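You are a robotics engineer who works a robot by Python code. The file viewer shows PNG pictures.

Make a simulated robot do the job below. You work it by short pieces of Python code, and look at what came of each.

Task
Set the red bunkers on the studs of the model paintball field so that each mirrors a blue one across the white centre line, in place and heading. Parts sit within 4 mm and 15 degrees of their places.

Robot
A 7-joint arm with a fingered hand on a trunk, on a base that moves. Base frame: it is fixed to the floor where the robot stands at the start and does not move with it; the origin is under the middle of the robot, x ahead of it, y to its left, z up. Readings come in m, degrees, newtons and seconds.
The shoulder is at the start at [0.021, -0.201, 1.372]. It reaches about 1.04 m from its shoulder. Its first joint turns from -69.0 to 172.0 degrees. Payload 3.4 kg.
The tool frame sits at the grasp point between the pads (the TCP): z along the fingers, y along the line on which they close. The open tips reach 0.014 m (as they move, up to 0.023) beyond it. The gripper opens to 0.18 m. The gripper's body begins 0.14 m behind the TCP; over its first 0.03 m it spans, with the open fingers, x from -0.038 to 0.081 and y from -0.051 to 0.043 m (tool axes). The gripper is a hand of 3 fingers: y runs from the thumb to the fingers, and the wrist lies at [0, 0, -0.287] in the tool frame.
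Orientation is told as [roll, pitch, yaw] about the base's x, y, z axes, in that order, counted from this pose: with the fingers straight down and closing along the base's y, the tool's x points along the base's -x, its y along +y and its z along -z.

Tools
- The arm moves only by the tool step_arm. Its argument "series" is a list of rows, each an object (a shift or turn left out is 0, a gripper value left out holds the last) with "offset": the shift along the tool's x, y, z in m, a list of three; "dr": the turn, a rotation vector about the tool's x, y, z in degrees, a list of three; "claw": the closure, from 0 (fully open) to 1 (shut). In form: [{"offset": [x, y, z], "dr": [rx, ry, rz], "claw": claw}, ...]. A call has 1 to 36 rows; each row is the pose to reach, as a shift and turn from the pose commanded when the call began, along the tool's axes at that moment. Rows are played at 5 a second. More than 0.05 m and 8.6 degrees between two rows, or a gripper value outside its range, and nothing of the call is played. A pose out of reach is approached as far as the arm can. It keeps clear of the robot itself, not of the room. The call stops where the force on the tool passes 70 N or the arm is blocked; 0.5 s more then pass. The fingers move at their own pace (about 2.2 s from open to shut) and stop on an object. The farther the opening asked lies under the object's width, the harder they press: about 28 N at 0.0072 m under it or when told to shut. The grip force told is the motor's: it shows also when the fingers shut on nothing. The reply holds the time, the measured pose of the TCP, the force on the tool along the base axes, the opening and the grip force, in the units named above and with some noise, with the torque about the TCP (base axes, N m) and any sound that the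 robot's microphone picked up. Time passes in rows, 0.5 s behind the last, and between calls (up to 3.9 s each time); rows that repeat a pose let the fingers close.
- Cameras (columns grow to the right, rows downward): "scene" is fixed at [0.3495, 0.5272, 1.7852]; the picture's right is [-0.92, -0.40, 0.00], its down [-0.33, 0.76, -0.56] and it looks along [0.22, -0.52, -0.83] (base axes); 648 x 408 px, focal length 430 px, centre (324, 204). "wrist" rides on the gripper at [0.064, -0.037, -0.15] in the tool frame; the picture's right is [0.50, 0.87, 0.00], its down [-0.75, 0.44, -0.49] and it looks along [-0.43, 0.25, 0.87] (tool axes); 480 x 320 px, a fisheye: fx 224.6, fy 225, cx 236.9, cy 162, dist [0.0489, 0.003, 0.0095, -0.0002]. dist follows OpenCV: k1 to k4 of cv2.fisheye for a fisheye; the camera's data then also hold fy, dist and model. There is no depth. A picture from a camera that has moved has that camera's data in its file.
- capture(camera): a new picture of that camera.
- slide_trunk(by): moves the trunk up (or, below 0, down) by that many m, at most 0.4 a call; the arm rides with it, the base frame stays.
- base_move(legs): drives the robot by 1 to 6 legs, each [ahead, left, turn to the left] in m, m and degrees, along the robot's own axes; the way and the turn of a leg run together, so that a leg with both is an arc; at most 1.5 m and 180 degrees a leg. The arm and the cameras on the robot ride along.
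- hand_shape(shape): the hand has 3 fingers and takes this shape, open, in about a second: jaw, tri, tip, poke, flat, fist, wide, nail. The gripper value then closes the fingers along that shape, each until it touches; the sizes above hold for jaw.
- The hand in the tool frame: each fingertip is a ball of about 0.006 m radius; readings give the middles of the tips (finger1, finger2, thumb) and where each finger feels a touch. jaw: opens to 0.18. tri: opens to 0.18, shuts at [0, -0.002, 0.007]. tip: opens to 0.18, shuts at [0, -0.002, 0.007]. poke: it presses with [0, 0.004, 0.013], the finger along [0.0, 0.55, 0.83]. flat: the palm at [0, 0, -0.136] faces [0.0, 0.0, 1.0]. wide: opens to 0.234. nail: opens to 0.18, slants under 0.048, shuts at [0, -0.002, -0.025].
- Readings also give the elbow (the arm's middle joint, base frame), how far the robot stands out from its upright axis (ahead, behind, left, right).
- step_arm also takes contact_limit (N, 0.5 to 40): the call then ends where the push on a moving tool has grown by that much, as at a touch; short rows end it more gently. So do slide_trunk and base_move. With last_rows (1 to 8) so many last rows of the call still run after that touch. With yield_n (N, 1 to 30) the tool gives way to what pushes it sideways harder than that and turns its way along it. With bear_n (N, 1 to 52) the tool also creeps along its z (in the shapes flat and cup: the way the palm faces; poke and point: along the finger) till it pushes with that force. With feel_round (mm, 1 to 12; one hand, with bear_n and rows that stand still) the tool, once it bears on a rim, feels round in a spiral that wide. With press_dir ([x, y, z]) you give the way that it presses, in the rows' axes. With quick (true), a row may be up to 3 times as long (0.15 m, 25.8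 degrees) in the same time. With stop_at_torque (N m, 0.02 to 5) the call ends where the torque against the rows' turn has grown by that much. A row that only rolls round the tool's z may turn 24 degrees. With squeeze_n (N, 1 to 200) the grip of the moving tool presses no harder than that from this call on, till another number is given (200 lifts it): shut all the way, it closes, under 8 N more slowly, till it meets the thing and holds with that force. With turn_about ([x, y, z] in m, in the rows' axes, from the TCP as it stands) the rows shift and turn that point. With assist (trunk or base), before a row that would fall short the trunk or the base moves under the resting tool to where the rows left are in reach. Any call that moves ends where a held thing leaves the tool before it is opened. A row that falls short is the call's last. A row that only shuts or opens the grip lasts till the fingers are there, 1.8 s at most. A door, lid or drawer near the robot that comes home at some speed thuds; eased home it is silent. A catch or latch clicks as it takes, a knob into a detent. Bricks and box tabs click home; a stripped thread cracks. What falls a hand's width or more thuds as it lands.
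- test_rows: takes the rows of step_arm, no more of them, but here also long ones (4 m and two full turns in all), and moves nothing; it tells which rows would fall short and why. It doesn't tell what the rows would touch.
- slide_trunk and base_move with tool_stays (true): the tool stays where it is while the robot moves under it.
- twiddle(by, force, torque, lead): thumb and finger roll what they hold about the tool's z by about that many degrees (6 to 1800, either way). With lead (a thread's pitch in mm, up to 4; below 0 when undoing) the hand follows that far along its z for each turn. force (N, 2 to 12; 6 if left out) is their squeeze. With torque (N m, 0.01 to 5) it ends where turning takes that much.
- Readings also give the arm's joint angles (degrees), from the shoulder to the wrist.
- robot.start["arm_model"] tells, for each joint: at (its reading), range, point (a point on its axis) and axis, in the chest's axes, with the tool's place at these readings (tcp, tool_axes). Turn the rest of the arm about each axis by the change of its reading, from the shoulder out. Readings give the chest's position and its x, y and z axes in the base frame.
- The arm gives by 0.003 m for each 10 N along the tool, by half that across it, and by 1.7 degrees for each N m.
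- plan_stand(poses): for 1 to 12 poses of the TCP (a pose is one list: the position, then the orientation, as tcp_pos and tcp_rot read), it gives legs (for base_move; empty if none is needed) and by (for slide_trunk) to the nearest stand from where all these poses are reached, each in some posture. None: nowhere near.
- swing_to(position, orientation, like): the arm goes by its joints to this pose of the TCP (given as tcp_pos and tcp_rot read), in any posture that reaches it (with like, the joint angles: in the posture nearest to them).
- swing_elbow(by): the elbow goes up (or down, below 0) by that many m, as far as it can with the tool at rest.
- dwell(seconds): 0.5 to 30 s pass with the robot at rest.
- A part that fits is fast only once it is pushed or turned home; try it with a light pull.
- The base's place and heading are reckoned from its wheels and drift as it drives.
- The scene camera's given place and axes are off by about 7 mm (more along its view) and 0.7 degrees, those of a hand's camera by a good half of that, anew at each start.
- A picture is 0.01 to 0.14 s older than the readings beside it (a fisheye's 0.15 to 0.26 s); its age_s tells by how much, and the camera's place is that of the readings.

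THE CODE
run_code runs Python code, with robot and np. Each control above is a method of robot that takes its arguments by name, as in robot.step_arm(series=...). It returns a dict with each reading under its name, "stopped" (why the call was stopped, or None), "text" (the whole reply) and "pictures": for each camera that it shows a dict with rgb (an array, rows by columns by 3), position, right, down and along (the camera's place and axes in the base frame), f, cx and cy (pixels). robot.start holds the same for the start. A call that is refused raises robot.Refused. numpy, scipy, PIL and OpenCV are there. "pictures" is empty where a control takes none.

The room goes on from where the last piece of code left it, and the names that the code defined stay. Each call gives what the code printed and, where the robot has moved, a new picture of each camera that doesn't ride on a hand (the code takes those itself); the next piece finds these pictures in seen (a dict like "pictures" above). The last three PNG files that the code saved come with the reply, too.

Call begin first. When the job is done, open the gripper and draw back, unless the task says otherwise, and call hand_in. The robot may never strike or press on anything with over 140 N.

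Request:
begin()

```text
The code runs in /workdir/runs/start0.
time: 0.0
tcp_pos: [0.4006, -0.4873, 1.0993]
tcp_rot: [0.0, 0.1, -0.1]
force: [0.1, 0.7, 0.1]
moment: [-0.01, -0.03, 0.05]
finger_gap: 0.1798
finger_force: 0.0
shape: jaw
fingertips: [[0.0831, 0.0488, 0.0066], [-0.0832, 0.0484, 0.0078], [-0.0002, -0.095, 0.0073]]
joint angles: [-7.6, 96.4, 4.9, 101.0, -84.6, 86.0, 101.5]
elbow: [0.0586, -0.5827, 1.4134]
trunk travel left (down, up): [-0.477, 0.065]
robot x, y, heading: [0.002, 0.0009, -0.2]
stands out: [0.493, 0.256, 0.235, 0.657]
chest position: [0.0026, -0.0099, 1.3722]
chest axes: [[1.0, 0.0, -0.0038], [0.0, 1.0, 0.0063], [0.0038, -0.0063, 1.0]]
at 0 s; pictures: scene
```

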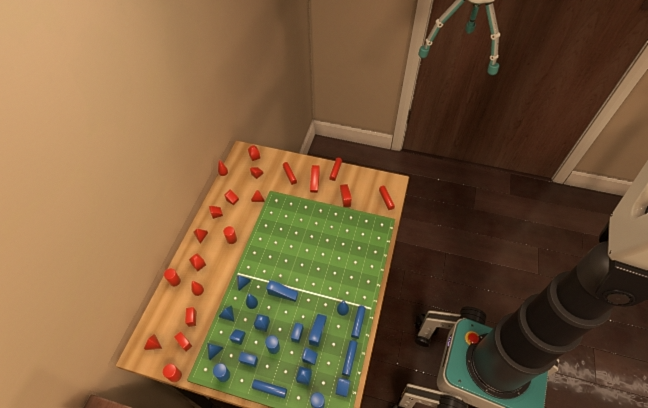

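```python
import numpy as np, cv2
from PIL import Image
print({k:(v if k!='pictures' else None) for k,v in robot.start.items()})
p=robot.start['pictures']['scene']
print({k:v for k,v in p.items() if k!='rgb'})
im=Image.fromarray(p['rgb']).crop((100,120,430,408)).resize((1320,1152),Image.LANCZOS); im.save('a.png')
w=robot.capture(camera='wrist')
print(w.keys())
pw=w['pictures']['wrist']; print({k:v for k,v in pw.items() if k!='rgb'})
Image.fromarray(pw['rgb']).resize((960,640),Image.LANCZOS).save('b.png')
```

```text
{'stopped': None, 'text': 'time: 0.0\ntcp_pos: [0.4006, -0.4873, 1.0993]\ntcp_rot: [0.0, 0.1, -0.1]\nforce: [0.1, 0.7, 0.1]\nmoment: [-0.01, -0.03, 0.05]\nfinger_gap: 0.1798\nfinger_force: 0.0\nshape: jaw\nfingertips: [[0.0831, 0.0488, 0.0066], [-0.0832, 0.0484, 0.0078], [-0.0002, -0.095, 0.0073]]\njoint angles: [-7.6, 96.4, 4.9, 101.0, -84.6, 86.0, 101.5]\nelbow: [0.0586, -0.5827, 1.4134]\ntrunk travel left (down, up): [-0.477, 0.065]\nrobot x, y, heading: [0.002, 0.0009, -0.2]\nstands out: [0.493, 0.256, 0.235, 0.657]\nchest position: [0.0026, -0.0099, 1.3722]\nchest axes: [[1.0, 0.0, -0.0038], [0.0, 1.0, 0.0063], [0.0038, -0.0063, 1.0]]', 'time': 0.0, 'tcp_pos': [0.4006, -0.4873, 1.0993], 'tcp_rot': [0.0, 0.1, -0.1], 'force': [0.1, 0.7, 0.1], 'moment': [-0.01, -0.03, 0.05], 'finger_gap': 0.1798, 'finger_force': 0.0, 'shape': 'jaw', 'fingertips': [[0.0831, 0.0488, 0.0066], [-0.0832, 0.0484, 0.0078], [-0.0002, -0.095, 0.0073]], 'joint angles': [-7.6, 96.4, 4.9, 101.0, -84.6, 86.0, 101.5], 'elbow': [0.0586, -0.5827, 1.4134], 'trunk travel left (down, up)': [-0.477, 0.065], 'robot x, y, heading': [0.002, 0.0009, -0.2], 'stands out': [0.493, 0.256, 0.235, 0.657], 'chest position': [0.0026, -0.0099, 1.3722], 'chest axes': [[1.0, 0.0, -0.0038], [0.0, 1.0, 0.0063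], [0.0038, -0.0063, 1.0]], 'pictures': None, 'arm_model': {'at': [-7.56, 96.42, 4.88, 100.98, -84.59, 86.03, 101.52], 'range': [[-66.0, 170.0], [-23.0, 147.0], [-147.0, 147.0], [2.0, 144.0], [-164.0, 164.0], [-115.0, 115.0], [-172.0, 172.0]], 'point': [[0.0179, -0.1174, 0.0013], [0.0179, -0.1923, 0.0018], [0.0196, -0.3069, 0.0153], [0.0556, -0.5741, 0.0454], [0.1733, -0.5828, 0.0412], [0.3962, -0.47, 0.0241], [0.3965, -0.4706, -0.0309]], 'axis': [[0.0, -1.0, 0.0063], [-0.9915, 0.0008, 0.1301], [0.0145, -0.993, 0.1171], [0.0445, 0.1176, 0.9921], [0.9779, 0.1981, -0.0673], [-0.1993, 0.9799, -0.0122], [0.0043, -0.0116, -0.9999]], 'slides': [False, False, False, False, False, False, False], 'tcp': [0.3975, -0.4733, -0.2631], 'tool_axes': [[-1.0, 0.0003, -0.0043], [0.0004, 0.9999, -0.0116], [0.0043, -0.0116, -0.9999]]}}
{'position': array([0.3495, 0.5272, 1.7852]), 'right': array([-0.9177, -0.3972,  0.    ]), 'down': array([-0.3281,  0.758 , -0.5637]), 'along': array([ 0.2239, -0.5173, -0.826 ]), 'f': 429.8, 'cx': 324.0, 'cy': 204.0, 'age_s': 0.044}
dict_keys(['stopped', 'text', 'taken', 'pictures'])
{'position': array([ 0.3382, -0.5263,  1.2495]), 'right': array([-0.4991,  0.8665,  0.0023]), 'down': array([0.7554, 0.4337, 0.4911]), 'along': array([ 0.4247,  0.2468, -0.871 ]), 'f': 224.6, 'cx': 236.9, 'cy': 162.0, 'fy': 225.0, 'dist': array([ 0.0489,  0.003 ,  0.0095, -0.0002]), 'model': 'fisheye', 'age_s': 0.198}
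at 0 s; pictures: a.png, b.png
```

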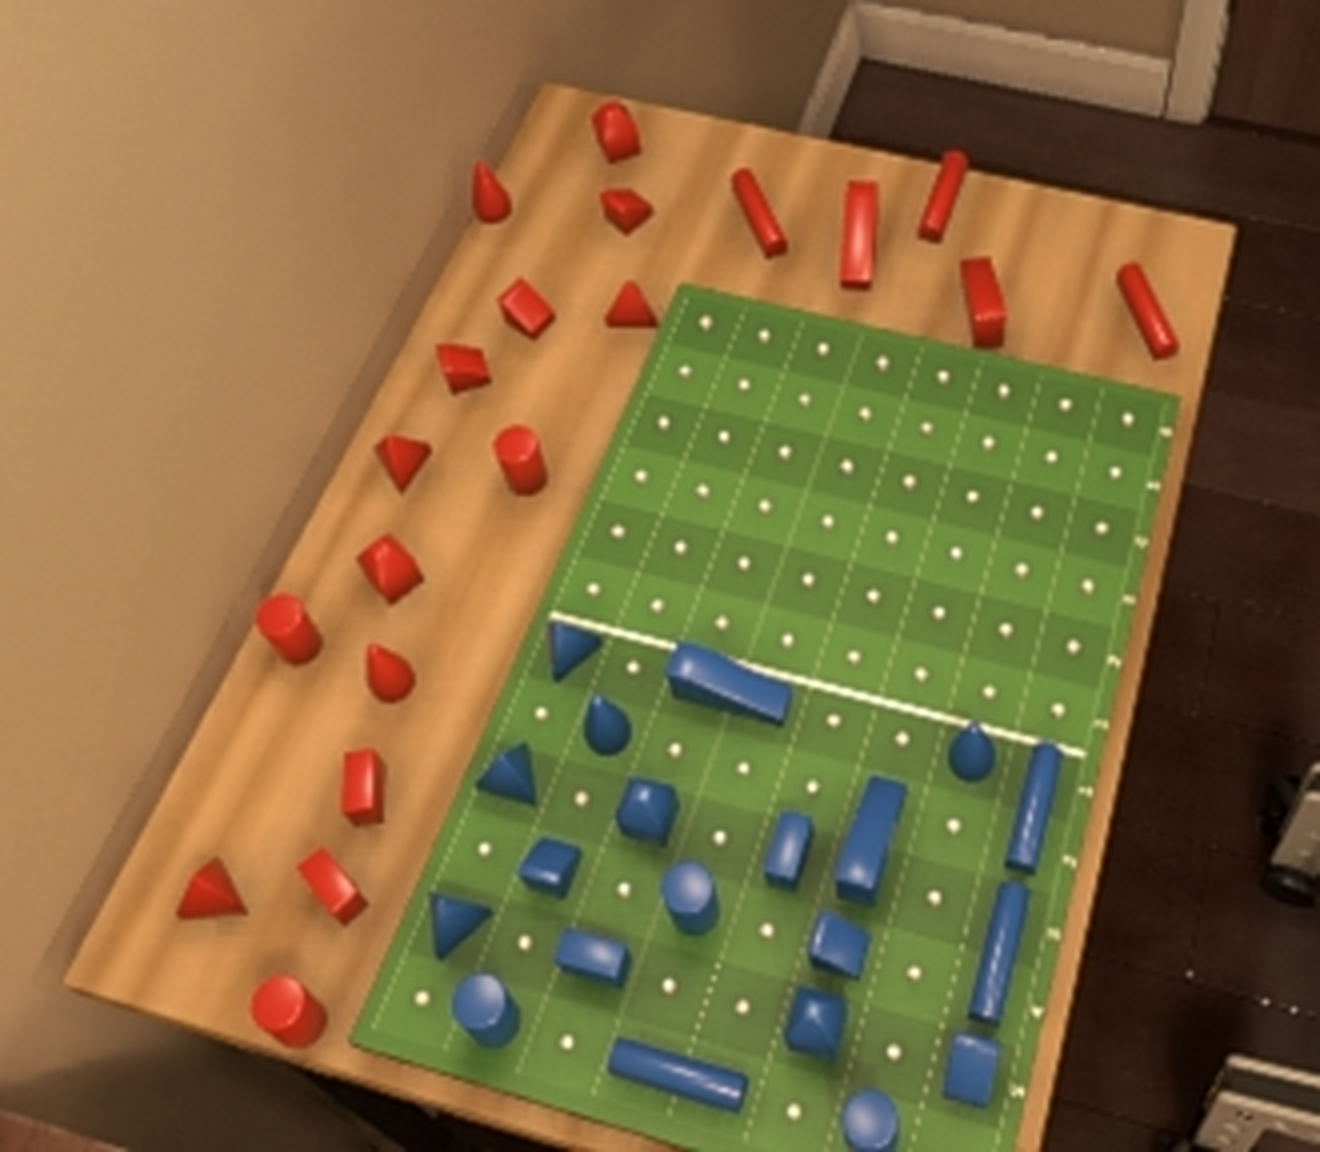

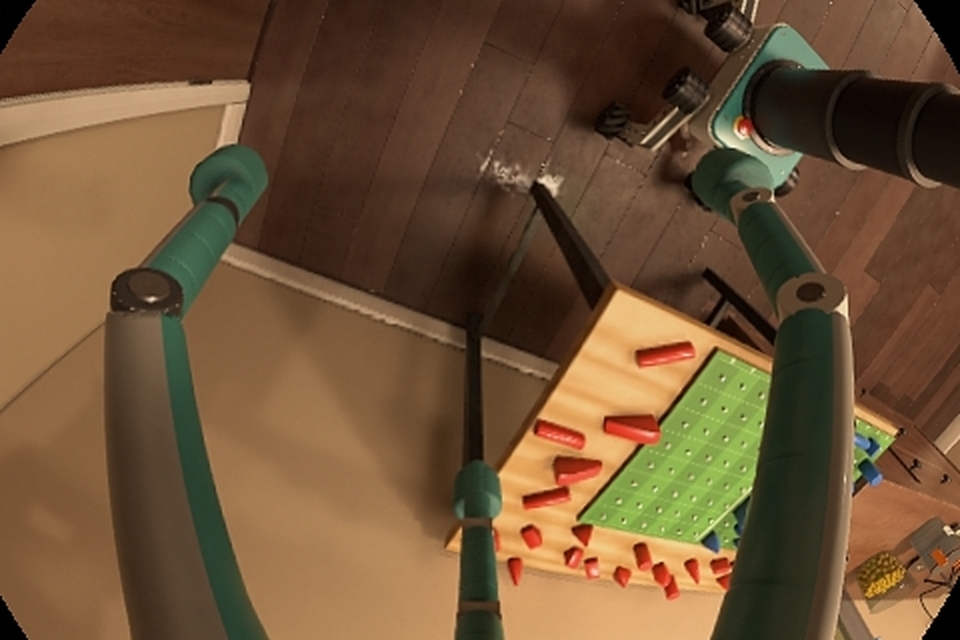

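```python
import time
from scipy.spatial.transform import Rotation as Rot
def cam_R(p): return np.array([p['right'],p['down'],p['along']],float).T
def rays(p,uv):
    uv=np.atleast_2d(np.array(uv,float))
    if p.get('model')=='fisheye':
        x=(uv[:,0]-p['cx'])/p['f']; y=(uv[:,1]-p['cy'])/p['fy']
        td=np.hypot(x,y); th=td.copy(); k=p['dist']
        for i in range(10):
            t2=th*th
            f=th*(1+k[0]*t2+k[1]*t2**2+k[2]*t2**3+k[3]*t2**4)-td
            df=1+3*k[0]*t2+5*k[1]*t2**2+7*k[2]*t2**3+9*k[3]*t2**4
            th-=f/df
        s=np.sin(th)/np.maximum(td,1e-9)
        d=np.c_[x*s,y*s,np.cos(th)]
    else:
        d=np.c_[(uv[:,0]-p['cx'])/p['f'],(uv[:,1]-p['cy'])/p['f'],np.ones(len(uv))]
        d/=np.linalg.norm(d,axis=1)[:,None]
    return d@cam_R(p).T
def proj(p,P):
    P=np.atleast_2d(np.array(P,float)); c=(P-np.array(p['position']))@cam_R(p)
    if p.get('model')=='fisheye':
        r=np.hypot(c[:,0],c[:,1]); th=np.arctan2(r,c[:,2]); k=p['dist']; t2=th*th
        td=th*(1+k[0]*t2+k[1]*t2**2+k[2]*t2**3+k[3]*t2**4); s=td/np.maximum(r,1e-12)
        return np.c_[p['cx']+p['f']*c[:,0]*s,p['cy']+p['fy']*c[:,1]*s]
    return np.c_[p['cx']+p['f']*c[:,0]/c[:,2],p['cy']+p['f']*c[:,1]/c[:,2]]
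def onz(p,uv,z):
    d=rays(p,uv); o=np.array(p['position']); t=(z-o[2])/d[:,2]; return o+d*t[:,None]
def tri(obs):
    A=np.zeros((3,3));b=np.zeros(3)
    for p,uv in obs:
        d=rays(p,uv)[0];M=np.eye(3)-np.outer(d,d);A+=M;b+=M@np.array(p['position'])
    X=np.linalg.solve(A,b); return X,[np.round(proj(p,X)[0]-np.array(uv),1) for p,uv in obs]
S0=p
def sc(u,v): return (100+(u+.5)/4-.5,120+(v+.5)/4-.5)
for a,b in [((1237,228),(614,283)),((1180,398),(718,348)),((683,284),(579,519)),((545,84),(446,548))]:
    print(tri([(S0,sc(*a)),(pw,(b[0]/2,b[1]/2))]))
```

```text
(array([ 0.43209937, -0.28372041,  0.79120866]), [array([-0.8, -0.4]), array([ 0.7, -0.9])])
(array([ 0.42432496, -0.1147269 ,  0.80961396]), [array([-1.3, -0.7]), array([ 0.9, -1.1])])
(array([ 0.77688454, -0.06997349,  0.80879964]), [array([-1.4, -1.7]), array([ 1.2, -1.5])])
(array([ 0.97280473, -0.21078252,  0.79351094]), [array([-1.3, -2.3]), array([ 1.4, -1.7])])
at 0 s; pictures: none, as the robot has not moved
```

```python
pts={'tabFR':(545,84),'tabNR':(1237,228),'tabFL':(68,985),'f1':(683,284),'f2':(1180,398),'f3':(352,1043),'cl1':(551,616),'cl2':(1085,753),
's00':(706,322),'s07':(1127,418),'s50':(593,589),'s57':(1058,709),'s110':(422,998),
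'r1':(618,145),'r2':(492,205),'r3':(627,215),'r4':(632,315),'r5':(528,315),'r6':(466,372),'r7':(403,465),'r8':(524,475),'r9':(392,575),'r10':(296,643),'r11':(390,680),'r12':(362,795),'r13':(335,890),'r14':(212,897),'r15':(295,1022),'r16':(760,218),'r17':(858,243),'r18':(942,200),'r19':(985,310),'r20':(1148,315)}
for k,v in pts.items(): print(k,np.round(onz(S0,sc(*v),0.80)[0],3))
```

```text
tabFR [ 0.96  -0.199  0.8  ]
tabNR [ 0.429 -0.276  0.8  ]
tabFL [0.865 0.489 0.8  ]
f1 [ 0.774 -0.072  0.8  ]
f2 [ 0.421 -0.12   0.8  ]
f3 [0.704 0.452 0.8  ]
cl1 [0.732 0.189 0.8  ]
cl2 [0.395 0.141 0.8  ]
s00 [ 0.744 -0.049  0.8  ]
s07 [ 0.449 -0.091  0.8  ]
s50 [0.717 0.163 0.8  ]
s57 [0.419 0.121 0.8  ]
s110 [0.682 0.417 0.8  ]
r1 [ 0.879 -0.167  0.8  ]
r2 [ 0.936 -0.08   0.8  ]
r3 [ 0.841 -0.111  0.8  ]
r4 [ 0.795 -0.033  0.8  ]
r5 [ 0.862 -0.005  0.8  ]
r6 [0.876 0.054 0.8  ]
r7 [0.876 0.133 0.8  ]
r8 [0.799 0.108 0.8  ]
r9 [0.838 0.205 0.8  ]
r10 [0.867 0.268 0.8  ]
r11 [0.8   0.266 0.8  ]
r12 [0.776 0.334 0.8  ]
r13 [0.759 0.387 0.8  ]
r14 [0.821 0.418 0.8  ]
r15 [0.739 0.456 0.8  ]
r16 [ 0.75  -0.147  0.8  ]
r17 [ 0.675 -0.154  0.8  ]
r18 [ 0.635 -0.215  0.8  ]
r19 [ 0.57  -0.136  0.8  ]
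r20 [ 0.463 -0.177  0.8  ]
at 0 s; pictures: none, as the robot has not moved
```

```python
R0=np.diag([-1.,1,-1])
def rpy2R(r): return Rot.from_euler('xyz',r,degrees=True).as_matrix()@R0
def R2rpy(R): return Rot.from_matrix(R@R0).as_euler('xyz',degrees=True)
class St: pass
st=St(); st.last=robot.start
def upd(r):
    if 'tcp_pos' in r: st.last=r
    return r
def pose(): return np.array(st.last['tcp_pos'],float),rpy2R(st.last['tcp_rot'])
def brief(r=None):
    r=r or st.last
    print('t',r['time'],'pos',r['tcp_pos'],'rot',r['tcp_rot'],'F',r['force'],'gap',r['finger_gap'],'ff',r['finger_force'],'J',r['joint angles'],'stop',r['stopped'])
def mkrows(P,R,step=0.04,ang=7.5,claw=None,hold=0,P0=None,Rc=None):
    if P0 is None: P0,Rc=pose()
    d=Rc.T@(np.array(P)-P0); rv=Rot.from_matrix(Rc.T@R).as_rotvec(degrees=True)
    n=int(max(1,np.ceil(np.linalg.norm(d)/step),np.ceil(np.linalg.norm(rv)/ang)))
    rows=[]
    for i in list(range(1,n+1))+[n]*hold:
        row={'offset':[float(x) for x in d*i/n],'dr':[float(x) for x in rv*i/n]}
        if claw is not None: row['claw']=float(claw)
        rows.append(row)
    return rows
def goto(P,rpy=None,step=0.04,ang=7.5,claw=None,hold=0,**kw):
    R=pose()[1] if rpy is None else (rpy2R(rpy) if np.ndim(rpy)==1 else rpy)
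    while True:
        rows=mkrows(P,R,step,ang,claw,hold)
        r=upd(robot.step_arm(series=rows[:36],**kw))
        if len(rows)<=36 or r['stopped']: break
    if r['stopped']: print('STOP:',r['stopped'])
    return r
def test(P,rpy):
    r=robot.test_rows(series=mkrows(P,rpy2R(rpy),0.05,15)[:36]); print(r['text']); return r
def cap(c='wrist'): return robot.capture(camera=c)['pictures'][c]
def show(p,name='a.png',s=2,box=None):
    im=Image.fromarray(p['rgb'] if isinstance(p,dict) else p)
    if box: im=im.crop(box)
    im.resize((int(im.width*s),int(im.height*s)),Image.LANCZOS).save(name)
test([0.55,-0.05,1.05],[0,0,0])
print(robot.plan_stand(poses=[[0.936,-0.08,0.81,0,0,0],[0.82,0.42,0.81,0,0,0],[0.45,-0.09,0.81,0,0,0],[0.42,0.12,0.81,0,0,0],[0.46,-0.18,0.81,0,0,0]])['text'])
print(robot.plan_stand(poses=[[0.936,-0.08,0.81,0,0,0],[0.45,-0.09,0.81,0,0,0],[0.42,0.12,0.81,0,0,0],[0.46,-0.18,0.81,0,0,0]])['text'])
```

```text
would fall short: row 9, 10 (row 9: joint 1, 2 at its end (1 is at the shoulder); short by 0.03 m and 0.0 degrees; another posture of the arm reaches the last pose; with assist the robot looks for a place from which the rows are in reach)
fingertips at the last pose, as now bent (base frame): [[0.466, 0.0, 1.045], [0.632, 0.0, 1.045], [0.549, -0.144, 1.045]]
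legs: [[0.225, 0.075, 0.0], [0.0, 0.0, 60.0]]
by: 0.0
legs: [[0.3, 0.0, 0.0], [0.0, 0.0, 30.0]]
by: 0.0
at 0 s; pictures: scene
```

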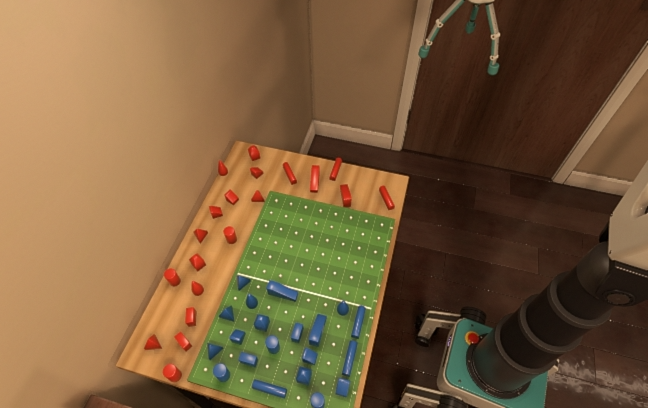

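```python
AM=robot.start['arm_model']
Q0=np.array(AM['at']);PT=np.array(AM['point']);AX=np.array(AM['axis']);AX/=np.linalg.norm(AX,axis=1)[:,None];RG=np.array(AM['range'])
TC=np.array(AM['tcp']);TA=np.array(AM['tool_axes']).T
u,s,vt=np.linalg.svd(TA);TA=u@vt
def rod(a,t):
    K=np.array([[0,-a[2],a[1]],[a[2],0,-a[0]],[-a[1],a[0],0]]);return np.eye(3)+np.sin(t)*K+(1-np.cos(t))*K@K
def fk(q,full=False):
    R=np.eye(3);t=np.zeros(3);ps=[];ax=[]
    for i in range(7):
        ps.append(R@PT[i]+t);ax.append(R@AX[i])
        Ri=rod(AX[i],np.radians(q[i]-Q0[i])); t=t+R@(PT[i]-Ri@PT[i]); R=R@Ri
    P=R@TC+t
    return (P,R@TA,np.array(ps),np.array(ax)) if full else (P,R@TA)
MID=RG.mean(1);HALF=(RG[:,1]-RG[:,0])/2
def ik(P,R,q,it=60):
    q=np.array(q,float)
    for k in range(it):
        p,r,ps,ax=fk(q,True)
        e=np.r_[P-p,0.3*Rot.from_matrix(R@r.T).as_rotvec()]
        J=np.r_[np.cross(ax,p-ps).T,0.3*ax.T]
        Ji=J.T@np.linalg.inv(J@J.T+1e-4*np.eye(6))
        g=-((q-MID)/HALF)**5*0.3 if k<it-8 else np.zeros(7)
        dq=Ji@e+(np.eye(7)-Ji@J)@g
        m=np.abs(dq).max()
        if m>0.3: dq*=0.3/m
        q=np.clip(q+np.degrees(dq),RG[:,0],RG[:,1])
    p,r=fk(q); err=np.linalg.norm(P-p)+0.3*np.linalg.norm(Rot.from_matrix(R@r.T).as_rotvec())
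    return q,err
def ikw(P,rpy,stand,q=Q0):
    x,y,h,z=stand;Rz=Rot.from_euler('z',h,degrees=True).as_matrix()
    return ik(Rz.T@(np.array(P)-[x,y,z]),Rz.T@rpy2R(rpy),q)
for uv in [(420,342),(436,318),(470,315),(407,400),(500,365)]: print(uv,np.round(onz(S0,uv,0.08)[0],3),np.round(onz(S0,uv,0.25)[0],3))
T=[[0.936,-0.08,0.81],[0.88,-0.17,0.81],[0.82,0.42,0.81],[0.74,0.456,0.81],[0.45,-0.09,0.81],[0.42,0.12,0.81],[0.46,-0.18,0.81],[0.72,0.16,0.81],[0.45,-0.09,0.92],[0.42,0.12,0.92]]
for stand in [(0.15,0.1,45,1.37),(0.15,0.15,60,1.37),(0.18,0.15,45,1.3),(0.15,0.15,60,1.25),(0.12,0.1,75,1.3)]:
    print(stand)
    for P in T:
        q,e=ikw(P,[0,0,stand[2]],stand); print('  ',P,np.round(q),round(e,4))
```

```text
(420, 342) [ 0.203 -0.087  0.08 ] [ 0.218 -0.026  0.25 ]
(436, 318) [ 0.171 -0.207  0.08 ] [ 0.189 -0.133  0.25 ]
(470, 315) [ 0.047 -0.274  0.08 ] [ 0.077 -0.194  0.25 ]
(407, 400) [0.187 0.136 0.08 ] [0.204 0.175 0.25 ]
(500, 365) [-0.102 -0.124  0.08 ] [-0.057 -0.059  0.25 ]
(0.15, 0.1, 45, 1.37)
   [0.936, -0.08, 0.81] [ 36.  67. -55.  40. -90.  66.  57.] 0.0
   [0.88, -0.17, 0.81] [  4.  78. -34.  54. -82.  59.  56.] 0.0
   [0.82, 0.42, 0.81] [-66. 147.  16.  55. -23.  41.  88.] 0.4401
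   [0.74, 0.456, 0.81] [-66. 147.  23.  63. -36.  38. 104.] 0.4319
   [0.45, -0.09, 0.81] [  14.   93.  -80.  134. -146.   45.  155.] 0.0
   [0.42, 0.12, 0.81] [  -1.   54.  -40.  131. -142.   89.  144.] 0.0
   [0.46, -0.18, 0.81] [  54.  107. -126.  127. -140.   32.  134.] 0.0
   [0.72, 0.16, 0.81] [-66. 141.   6.  91. -52.  20. 103.] 0.1298
   [0.45, -0.09, 0.92] [  51.  114. -104.  144. -127.   51.  133.] 0.0244
   [0.42, 0.12, 0.92] [  16.   61.  -45.  143. -127.   98.  156.] 0.0
(0.15, 0.15, 60, 1.37)
   [0.936, -0.08, 0.81] [  3.  88. -69.  49. -36.  45.  26.] 0.0
   [0.88, -0.17, 0.81] [ -43.   53.   48.   54. -111.   74.   30.] 0.0
   [0.82, 0.42, 0.81] [-66. 145.   1.  68. -13.  31.  66.] 0.2578
   [0.74, 0.456, 0.81] [-66. 147.   7.  74. -28.  29.  85.] 0.2337
   [0.45, -0.09, 0.81] [  80.  135. -147.  129. -140.   39.  105.] 0.0346
   [0.42, 0.12, 0.81] [ -37.   66.  -17.  138. -146.   73.  143.] 0.0
   [0.46, -0.18, 0.81] [  69.  135. -147.  118. -129.   20.   92.] 0.0347
   [0.72, 0.16, 0.81] [  -4.   87.  -38.   97. -100.   49.  102.] 0.0
   [0.45, -0.09, 0.92] [ -61.  -14.   72.  141. -126.   97.   39.] 0.0
   [0.42, 0.12, 0.92] [  -2.   90.  -45.  144. -134.   71.  161.] 0.1273
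(0.18, 0.15, 45, 1.3)
   [0.936, -0.08, 0.81] [ 17.  80. -38.  57. -87.  68.  61.] 0.0
   [0.88, -0.17, 0.81] [  7.  97. -59.  68. -57.  48.  51.] 0.0
   [0.82, 0.42, 0.81] [-66. 147.  20.  64. -35.  43.  96.] 0.2484
   [0.74, 0.456, 0.81] [-66. 147.  27.  72. -48.  42. 113.] 0.2525
   [0.45, -0.09, 0.81] [  63.  120. -126.  142. -137.   45.  127.] 0.0
   [0.42, 0.12, 0.81] [ -12.   60.  -29.  144. -140.   94.  149.] 0.0243
   [0.46, -0.18, 0.81] [  50.  127. -124.  131. -127.   26.  109.] 0.0
   [0.72, 0.16, 0.81] [-59. 128.   6. 103. -75.  30. 117.] 0.0
   [0.45, -0.09, 0.92] [  39.  138.  -99.  144. -116.   37.  113.] 0.1097
   [0.42, 0.12, 0.92] [  20.   71.  -44.  144. -117.   98.  165.] 0.1432
(0.15, 0.15, 60, 1.25)
   [0.936, -0.08, 0.81] [ -41.   64.   52.   59. -110.   87.   40.] 0.0
   [0.88, -0.17, 0.81] [ -48.   51.   68.   67. -118.   92.   33.] 0.0
   [0.82, 0.42, 0.81] [-66. 138.   9.  70. -34.  44.  79.] 0.0287
   [0.74, 0.456, 0.81] [-66. 141.  15.  78. -45.  42.  96.] 0.0147
   [0.45, -0.09, 0.81] [ -62.  -14.   74.  142. -125.   99.   39.] 0.0
   [0.42, 0.12, 0.81] [   5.   91.  -51.  144. -132.   71.  161.] 0.1443
   [0.46, -0.18, 0.81] [ -59.  -15.   86.  130. -121.  100.   23.] 0.0
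   [0.72, 0.16, 0.81] [  3. 105. -43. 108. -86.  48. 100.] 0.0
   [0.45, -0.09, 0.92] [ -65.   -6.   92.  144. -104.  110.   49.] 0.0357
   [0.42, 0.12, 0.92] [  41.  115.  -63.  144. -103.   66.  146.] 0.2666
(0.12, 0.1, 75, 1.3)
   [0.936, -0.08, 0.81] [ -47.   53.   64.   50. -116.   83.   21.] 0.0
   [0.88, -0.17, 0.81] [ -52.   41.   77.   59. -121.   87.   14.] 0.0
   [0.82, 0.42, 0.81] [-66. 130.  -5.  65. -16.  39.  53.] 0.0731
   [0.74, 0.456, 0.81] [-66. 133.   1.  74. -29.  35.  70.] 0.0388
   [0.45, -0.09, 0.81] [  62.  140. -140.  137. -139.   31.  105.] 0.0
   [0.42, 0.12, 0.81] [  11.   93.  -67.  144. -140.   60.  159.] 0.0418
   [0.46, -0.18, 0.81] [ -58.  -23.   84.  125. -125.   91.   11.] 0.0289
   [0.72, 0.16, 0.81] [  6. 108. -65. 102. -73.  30.  80.] 0.0
   [0.45, -0.09, 0.92] [ -62.  -20.   89.  144. -114.  105.   32.] 0.0054
   [0.42, 0.12, 0.92] [  50.  115.  -87.  144. -117.   63.  141.] 0.2004
at 0 s; pictures: none, as the robot has not moved
```

```python
for uv in [(535,185),(705,272),(475,318),(712,310),(610,130),(680,105),(730,45),(695,185)]: print(uv,np.round(onz(pw,np.array(uv)/2,0.0)[0],3))
show(pw,'a.png',4,(280,0,480,320))
```

```text
(535, 185) [ 0.476 -0.246  0.   ]
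(705, 272) [0.406 0.382 0.   ]
(475, 318) [ 0.927 -0.18   0.   ]
(712, 310) [0.495 0.506 0.   ]
(610, 130) [ 0.232 -0.153  0.   ]
(680, 105) [ 0.055 -0.023  0.   ]
(730, 45) [-0.181  0.002  0.   ]
(695, 185) [0.211 0.161 0.   ]
at 0 s; pictures: a.png
```

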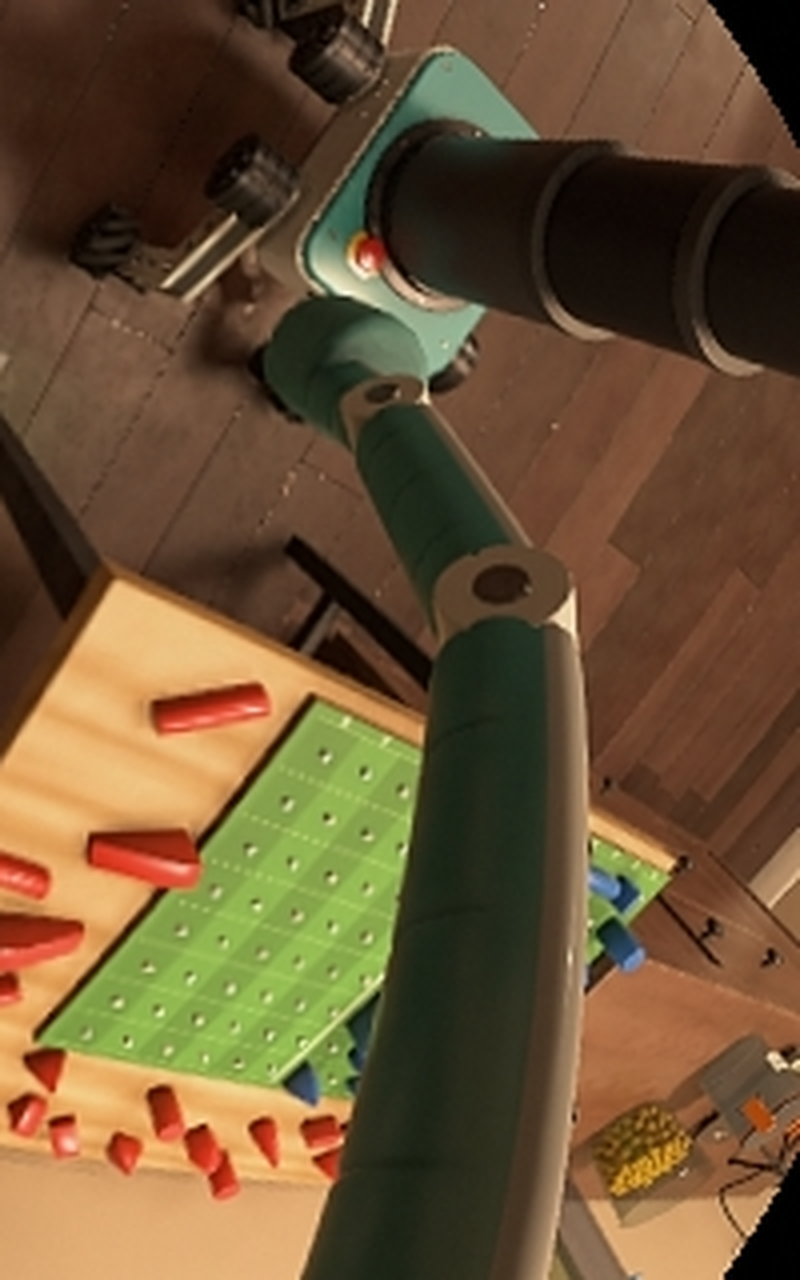

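```python
r=upd(robot.base_move(legs=[[0.10,0.10,0],[0,0,45]])); print(r['text'])
p1=cap(); show(p1,'a.png',2.5)
```

```text
time: 4.3
tcp_pos: [0.727, 0.0457, 1.0999]
tcp_rot: [0.0, 0.1, 45.8]
force: [0.3, 0.8, -1.2]
moment: [0.0, -0.05, -0.01]
finger_gap: 0.1798
finger_force: 0.1
shape: jaw
fingertips: [[0.0831, 0.0488, 0.0066], [-0.0832, 0.0484, 0.0078], [-0.0002, -0.095, 0.0073]]
joint angles: [-8.2, 97.5, 5.3, 102.5, -84.0, 85.6, 103.1]
elbow: [0.5614, -0.2651, 1.4187]
trunk travel left (down, up): [-0.477, 0.065]
robot x, y, heading: [0.1033, 0.1022, 45.5]
stands out: [0.491, 0.282, 0.261, 0.669]
chest position: [0.116, 0.0895, 1.3706]
chest axes: [[0.6983, 0.7158, -0.004], [-0.7157, 0.6983, 0.0139], [0.0127, -0.0068, 0.9999]]
at 4 s; pictures: scene, a.png
```

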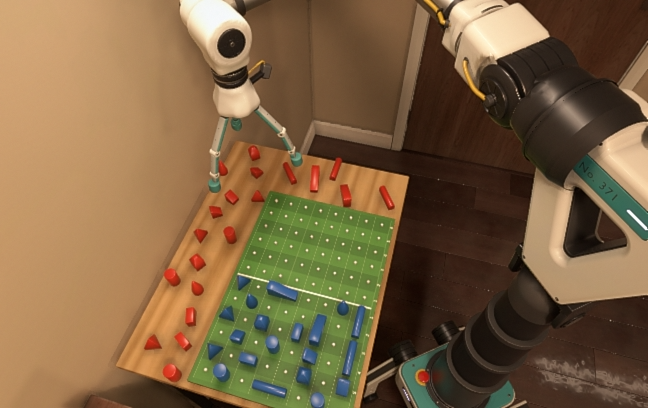

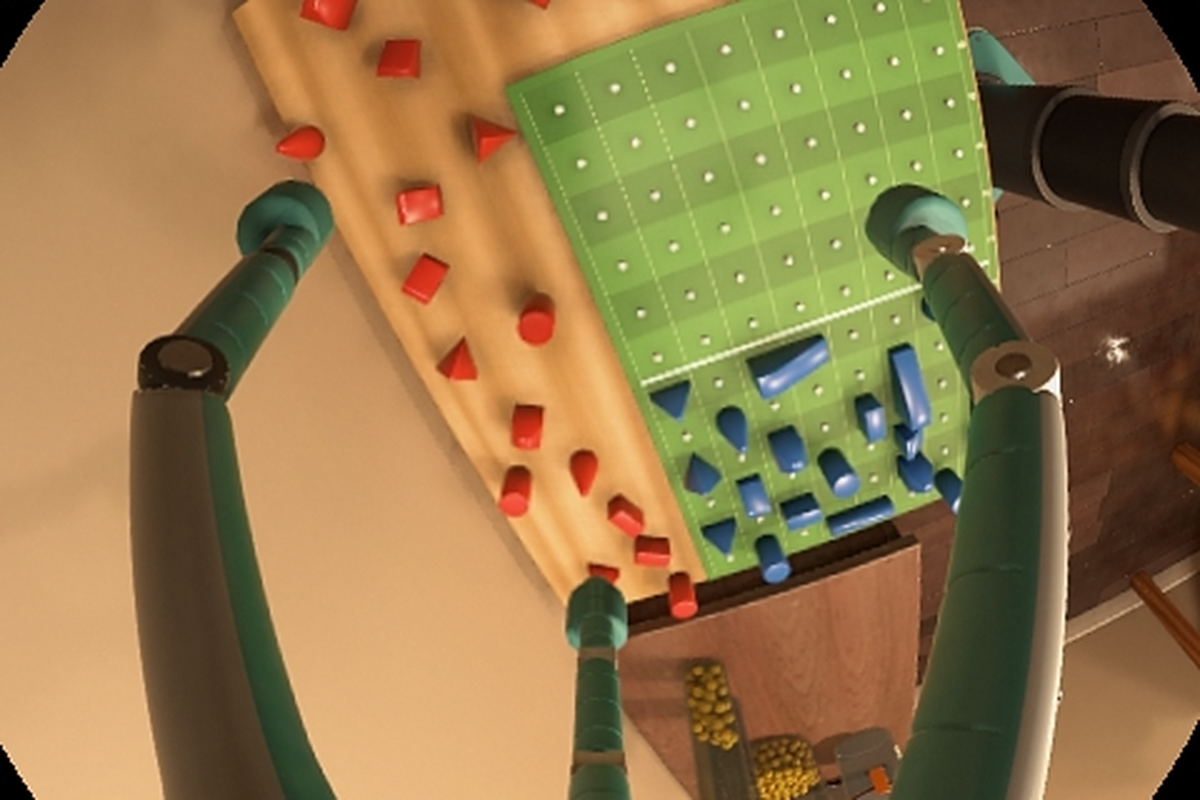

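```python
PICS=[]
def snap(tag='',wait=0.5):
    if wait: upd(robot.dwell(seconds=wait))
    p=cap(); p['tag']=tag; p['tcp']=np.array(st.last['tcp_pos']); p['rot']=np.array(st.last['tcp_rot']); p['base']=st.last['robot x, y, heading']; p['tips']=np.array(st.last['fingertips']); p['gap']=st.last['finger_gap']; p['J']=st.last['joint angles']; PICS.append(p); return p
goto([0.6,0.05,0.95],[0,0,45]); brief()
p=snap('f0'); show(p,'a.png',2.5)
r=upd(robot.hand_shape(shape='tip')); print(r['fingertips'])
r=goto([0.6,0.05,0.95],[0,0,45],claw=0.75,hold=9); brief(); print(r['fingertips'])
p=snap('f1'); show(p,'b.png',2.5)
```

```text
t 7.2 pos [0.6002, 0.0485, 0.9498] rot [0.0, 0.3, 45.0] F [0.5, 0.4, -0.1] gap 0.1798 ff 0.2 J [1.4, 94.0, -25.5, 119.4, -98.8, 67.3, 120.8] stop None
[[0.0831, 0.0488, 0.0066], [-0.0832, 0.0484, 0.0078], [-0.0002, -0.095, 0.0073]]
t 12.3 pos [0.5921, 0.0578, 0.9553] rot [0.0, -0.1, 44.6] F [0.5, -0.5, 0.5] gap 0.0443 ff 0.1 J [2.5, 91.5, -23.7, 121.7, -100.7, 71.2, 124.3] stop None
[[0.0246, 0.0138, 0.0067], [-0.0254, 0.0134, 0.0066], [-0.0002, -0.0278, 0.0082]]
at 13 s; pictures: scene, a.png, b.png
```

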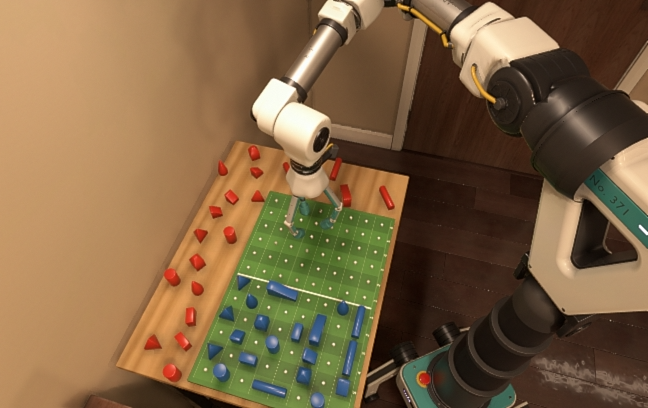

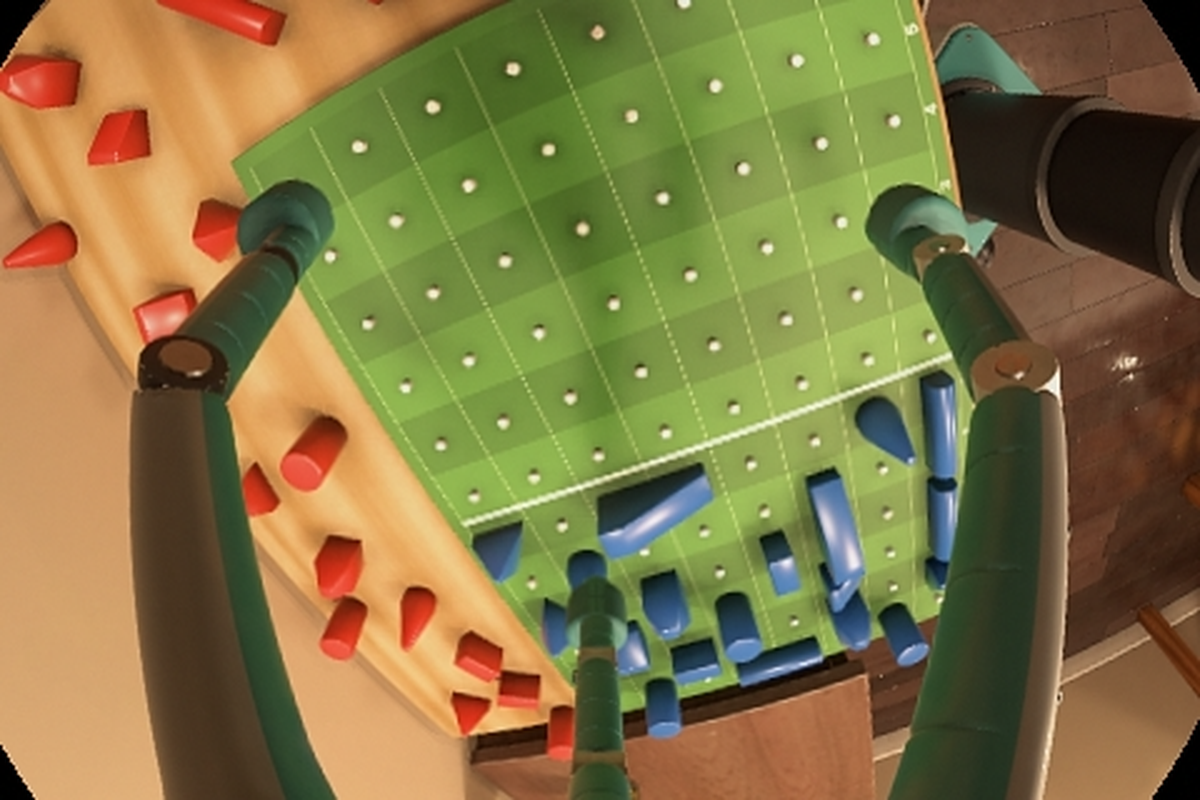

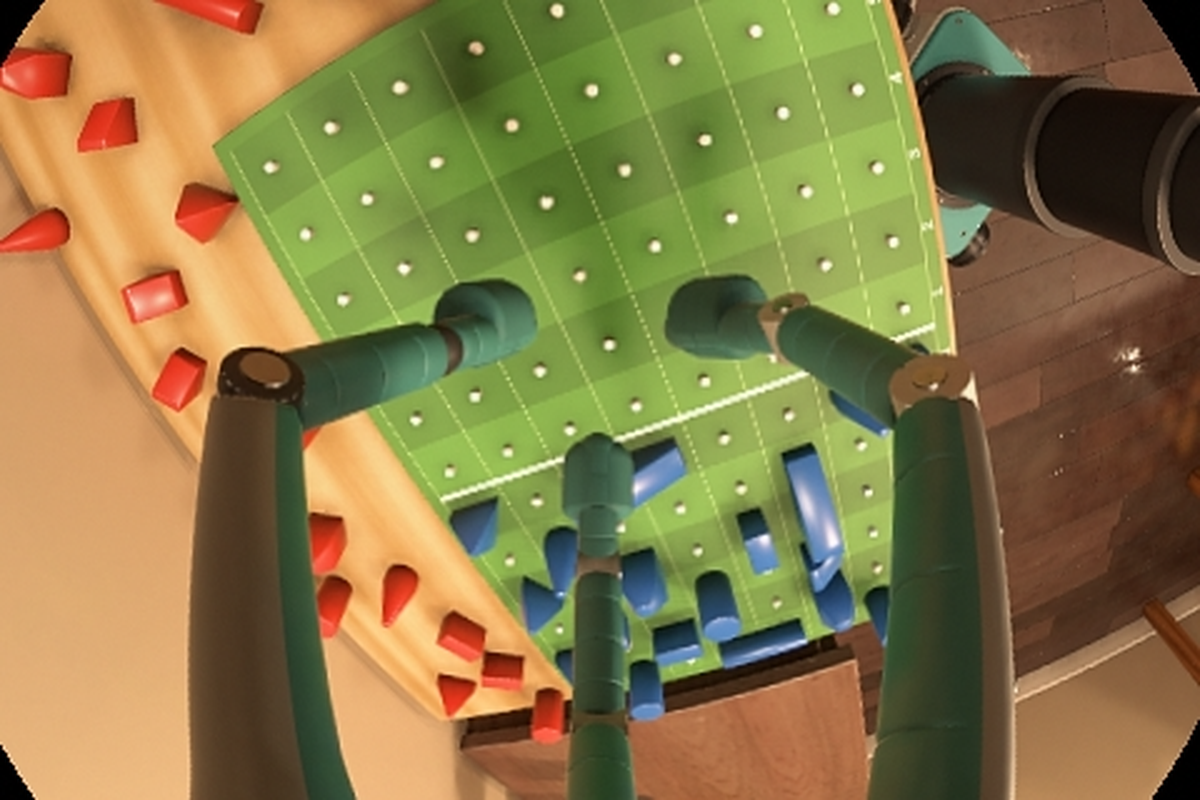

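```python
brief(); print(st.last['text'])
for i in range(3):
    upd(robot.dwell(seconds=0.5)); brief()
goto([0.6,0.05,0.95],[0,0,45]); brief()
for i in range(4):
    upd(robot.dwell(seconds=0.5)); brief(); print(st.last['chest position'],st.last['chest axes'][2],st.last['robot x, y, heading'])
```

```text
t 12.8 pos [0.5919, 0.058, 0.9554] rot [0.0, -0.1, 44.6] F [0.2, 0.0, 0.0] gap 0.0443 ff 0.1 J [2.5, 91.4, -23.6, 121.7, -100.7, 71.2, 124.3] stop None
time: 12.8
tcp_pos: [0.5919, 0.058, 0.9554]
tcp_rot: [0.0, -0.1, 44.6]
force: [0.2, 0.0, 0.0]
mean force: [0.05, 0.28, 0.5]
moment: [0.01, 0.01, 0.0]
finger_gap: 0.0443
finger_force: 0.1
shape: tip
fingertips: [[0.0246, 0.0138, 0.0067], [-0.0254, 0.0134, 0.0066], [-0.0002, -0.0278, 0.0082]]
joint angles: [2.5, 91.4, -23.6, 121.7, -100.7, 71.2, 124.3]
elbow: [0.5561, -0.275, 1.3648]
trunk travel left (down, up): [-0.473, 0.069]
robot x, y, heading: [0.0988, 0.0989, 45.8]
stands out: [0.403, 0.285, 0.261, 0.665]
chest position: [0.1083, 0.0963, 1.3681]
chest axes: [[0.6984, 0.7157, -0.0038], [-0.7157, 0.6984, 0.0059], [0.0069, -0.0014, 1.0]]
t 13.3 pos [0.592, 0.058, 0.9554] rot [0.0, -0.1, 44.6] F [0.2, -0.1, -0.9] gap 0.0443 ff 0.0 J [2.5, 91.4, -23.7, 121.7, -100.7, 71.2, 124.3] stop None
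t 13.8 pos [0.5919, 0.0579, 0.9554] rot [0.0, -0.1, 44.6] F [0.3, 0.2, 0.0] gap 0.0443 ff 0.1 J [2.5, 91.4, -23.7, 121.7, -100.7, 71.2, 124.3] stop None
t 14.3 pos [0.5919, 0.0579, 0.9554] rot [0.0, -0.1, 44.6] F [0.5, 0.2, -0.3] gap 0.0443 ff 0.1 J [2.5, 91.4, -23.7, 121.7, -100.7, 71.2, 124.3] stop None
t 15.0 pos [0.6008, 0.0506, 0.9498] rot [0.1, -0.1, 45.1] F [-0.2, 0.5, 0.0] gap 0.0443 ff 0.0 J [1.7, 93.3, -24.9, 120.4, -99.7, 68.2, 122.2] stop None
t 15.5 pos [0.6008, 0.0504, 0.9497] rot [0.1, -0.1, 45.1] F [-0.4, 0.9, 0.7] gap 0.0443 ff 0.1 J [1.7, 93.3, -25.0, 120.4, -99.7, 68.2, 122.2] stop None
[0.1083, 0.0963, 1.3681] [0.0069, -0.0014, 1.0] [0.0987, 0.0989, 45.8]
t 16.0 pos [0.6008, 0.0505, 0.9498] rot [0.1, -0.1, 45.1] F [-0.1, 1.0, -0.2] gap 0.0443 ff 0.0 J [1.7, 93.3, -25.0, 120.4, -99.7, 68.2, 122.2] stop None
[0.1083, 0.0962, 1.3681] [0.0069, -0.0014, 1.0] [0.0987, 0.0989, 45.8]
t 16.5 pos [0.6008, 0.0505, 0.9498] rot [0.1, -0.1, 45.1] F [-0.9, 0.4, -0.5] gap 0.0443 ff 0.0 J [1.7, 93.3, -25.0, 120.4, -99.7, 68.2, 122.2] stop None
[0.1083, 0.0962, 1.3681] [0.0069, -0.0015, 1.0] [0.0987, 0.0989, 45.8]
t 17.1 pos [0.6008, 0.0505, 0.9497] rot [0.1, -0.1, 45.1] F [-0.3, 0.0, -0.1] gap 0.0443 ff 0.1 J [1.7, 93.3, -25.0, 120.4, -99.7, 68.2, 122.2] stop None
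[0.1083, 0.0962, 1.3681] [0.0069, -0.0015, 1.0] [0.0987, 0.0989, 45.8]
at 17 s; pictures: scene
```

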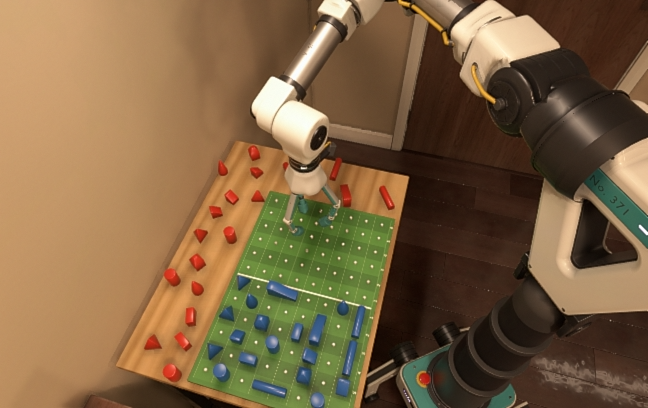

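```python
CAL=[]
for P,rp in [([0.6,0.03,0.90],[0,0,45]),([0.6,0.03,0.86],[0,0,45]),([0.6,0.03,0.86],[0,0,90]),([0.6,0.03,0.86],[0,0,135]),([0.6,0.03,0.88],[0,0,180]),([0.6,0.03,0.92],[0,0,180]),([0.6,0.03,0.92],[0,0,90]),([0.6,0.03,0.86],[0,0,10])]:
    goto(P,rp); p=snap('cal'); CAL.append(p); brief()
show(CAL[1],'a.png',2.5); show(CAL[3],'b.png',2.5); show(CAL[4],'c.png',2.5)
```

```text
t 18.5 pos [0.5993, 0.0301, 0.9009] rot [0.1, -0.1, 45.1] F [0.6, -0.5, -0.1] gap 0.0443 ff 0.0 J [-1.5, 92.5, -29.5, 117.9, -103.7, 61.5, 121.5] stop None
t 20.0 pos [0.5998, 0.0295, 0.8588] rot [-0.3, 0.1, 45.1] F [-0.2, 0.5, 1.0] gap 0.0443 ff 0.1 J [-2.1, 85.8, -30.3, 114.3, -109.4, 63.1, 120.8] stop None
t 22.3 pos [0.6005, 0.0308, 0.8594] rot [0.1, 0.3, 89.8] F [0.7, -1.1, 0.1] gap 0.0443 ff 0.0 J [-1.0, 86.0, -31.4, 114.1, -109.0, 62.9, 75.9] stop None
t 24.7 pos [0.5994, 0.0313, 0.8622] rot [-0.2, -0.3, 135.0] F [0.7, 0.3, 0.5] gap 0.0443 ff 0.0 J [-0.6, 86.9, -32.5, 114.3, -108.4, 61.4, 30.7] stop None
t 27.1 pos [0.6002, 0.0296, 0.8783] rot [-0.1, -0.1, -180.0] F [-0.1, -0.5, -0.2] gap 0.0443 ff 0.1 J [0.2, 89.5, -32.5, 115.9, -106.2, 61.4, -14.1] stop None
t 28.5 pos [0.6004, 0.0295, 0.9214] rot [0.3, 0.2, -180.0] F [0.0, -0.8, 0.0] gap 0.0443 ff 0.1 J [1.6, 94.8, -31.1, 119.1, -101.4, 62.2, -13.6] stop None
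t 32.1 pos [0.5995, 0.0279, 0.9194] rot [0.2, -0.1, 90.1] F [0.4, 0.1, 0.0] gap 0.0443 ff 0.1 J [3.7, 94.8, -33.5, 119.0, -101.2, 61.6, 76.0] stop None
t 35.3 pos [0.6003, 0.0324, 0.8589] rot [0.2, 0.0, 9.9] F [0.6, 0.1, 0.1] gap 0.0443 ff 0.1 J [2.6, 86.3, -35.4, 114.0, -108.7, 62.1, 155.8] stop None
at 35 s; pictures: scene, a.png, b.png, c.png
```

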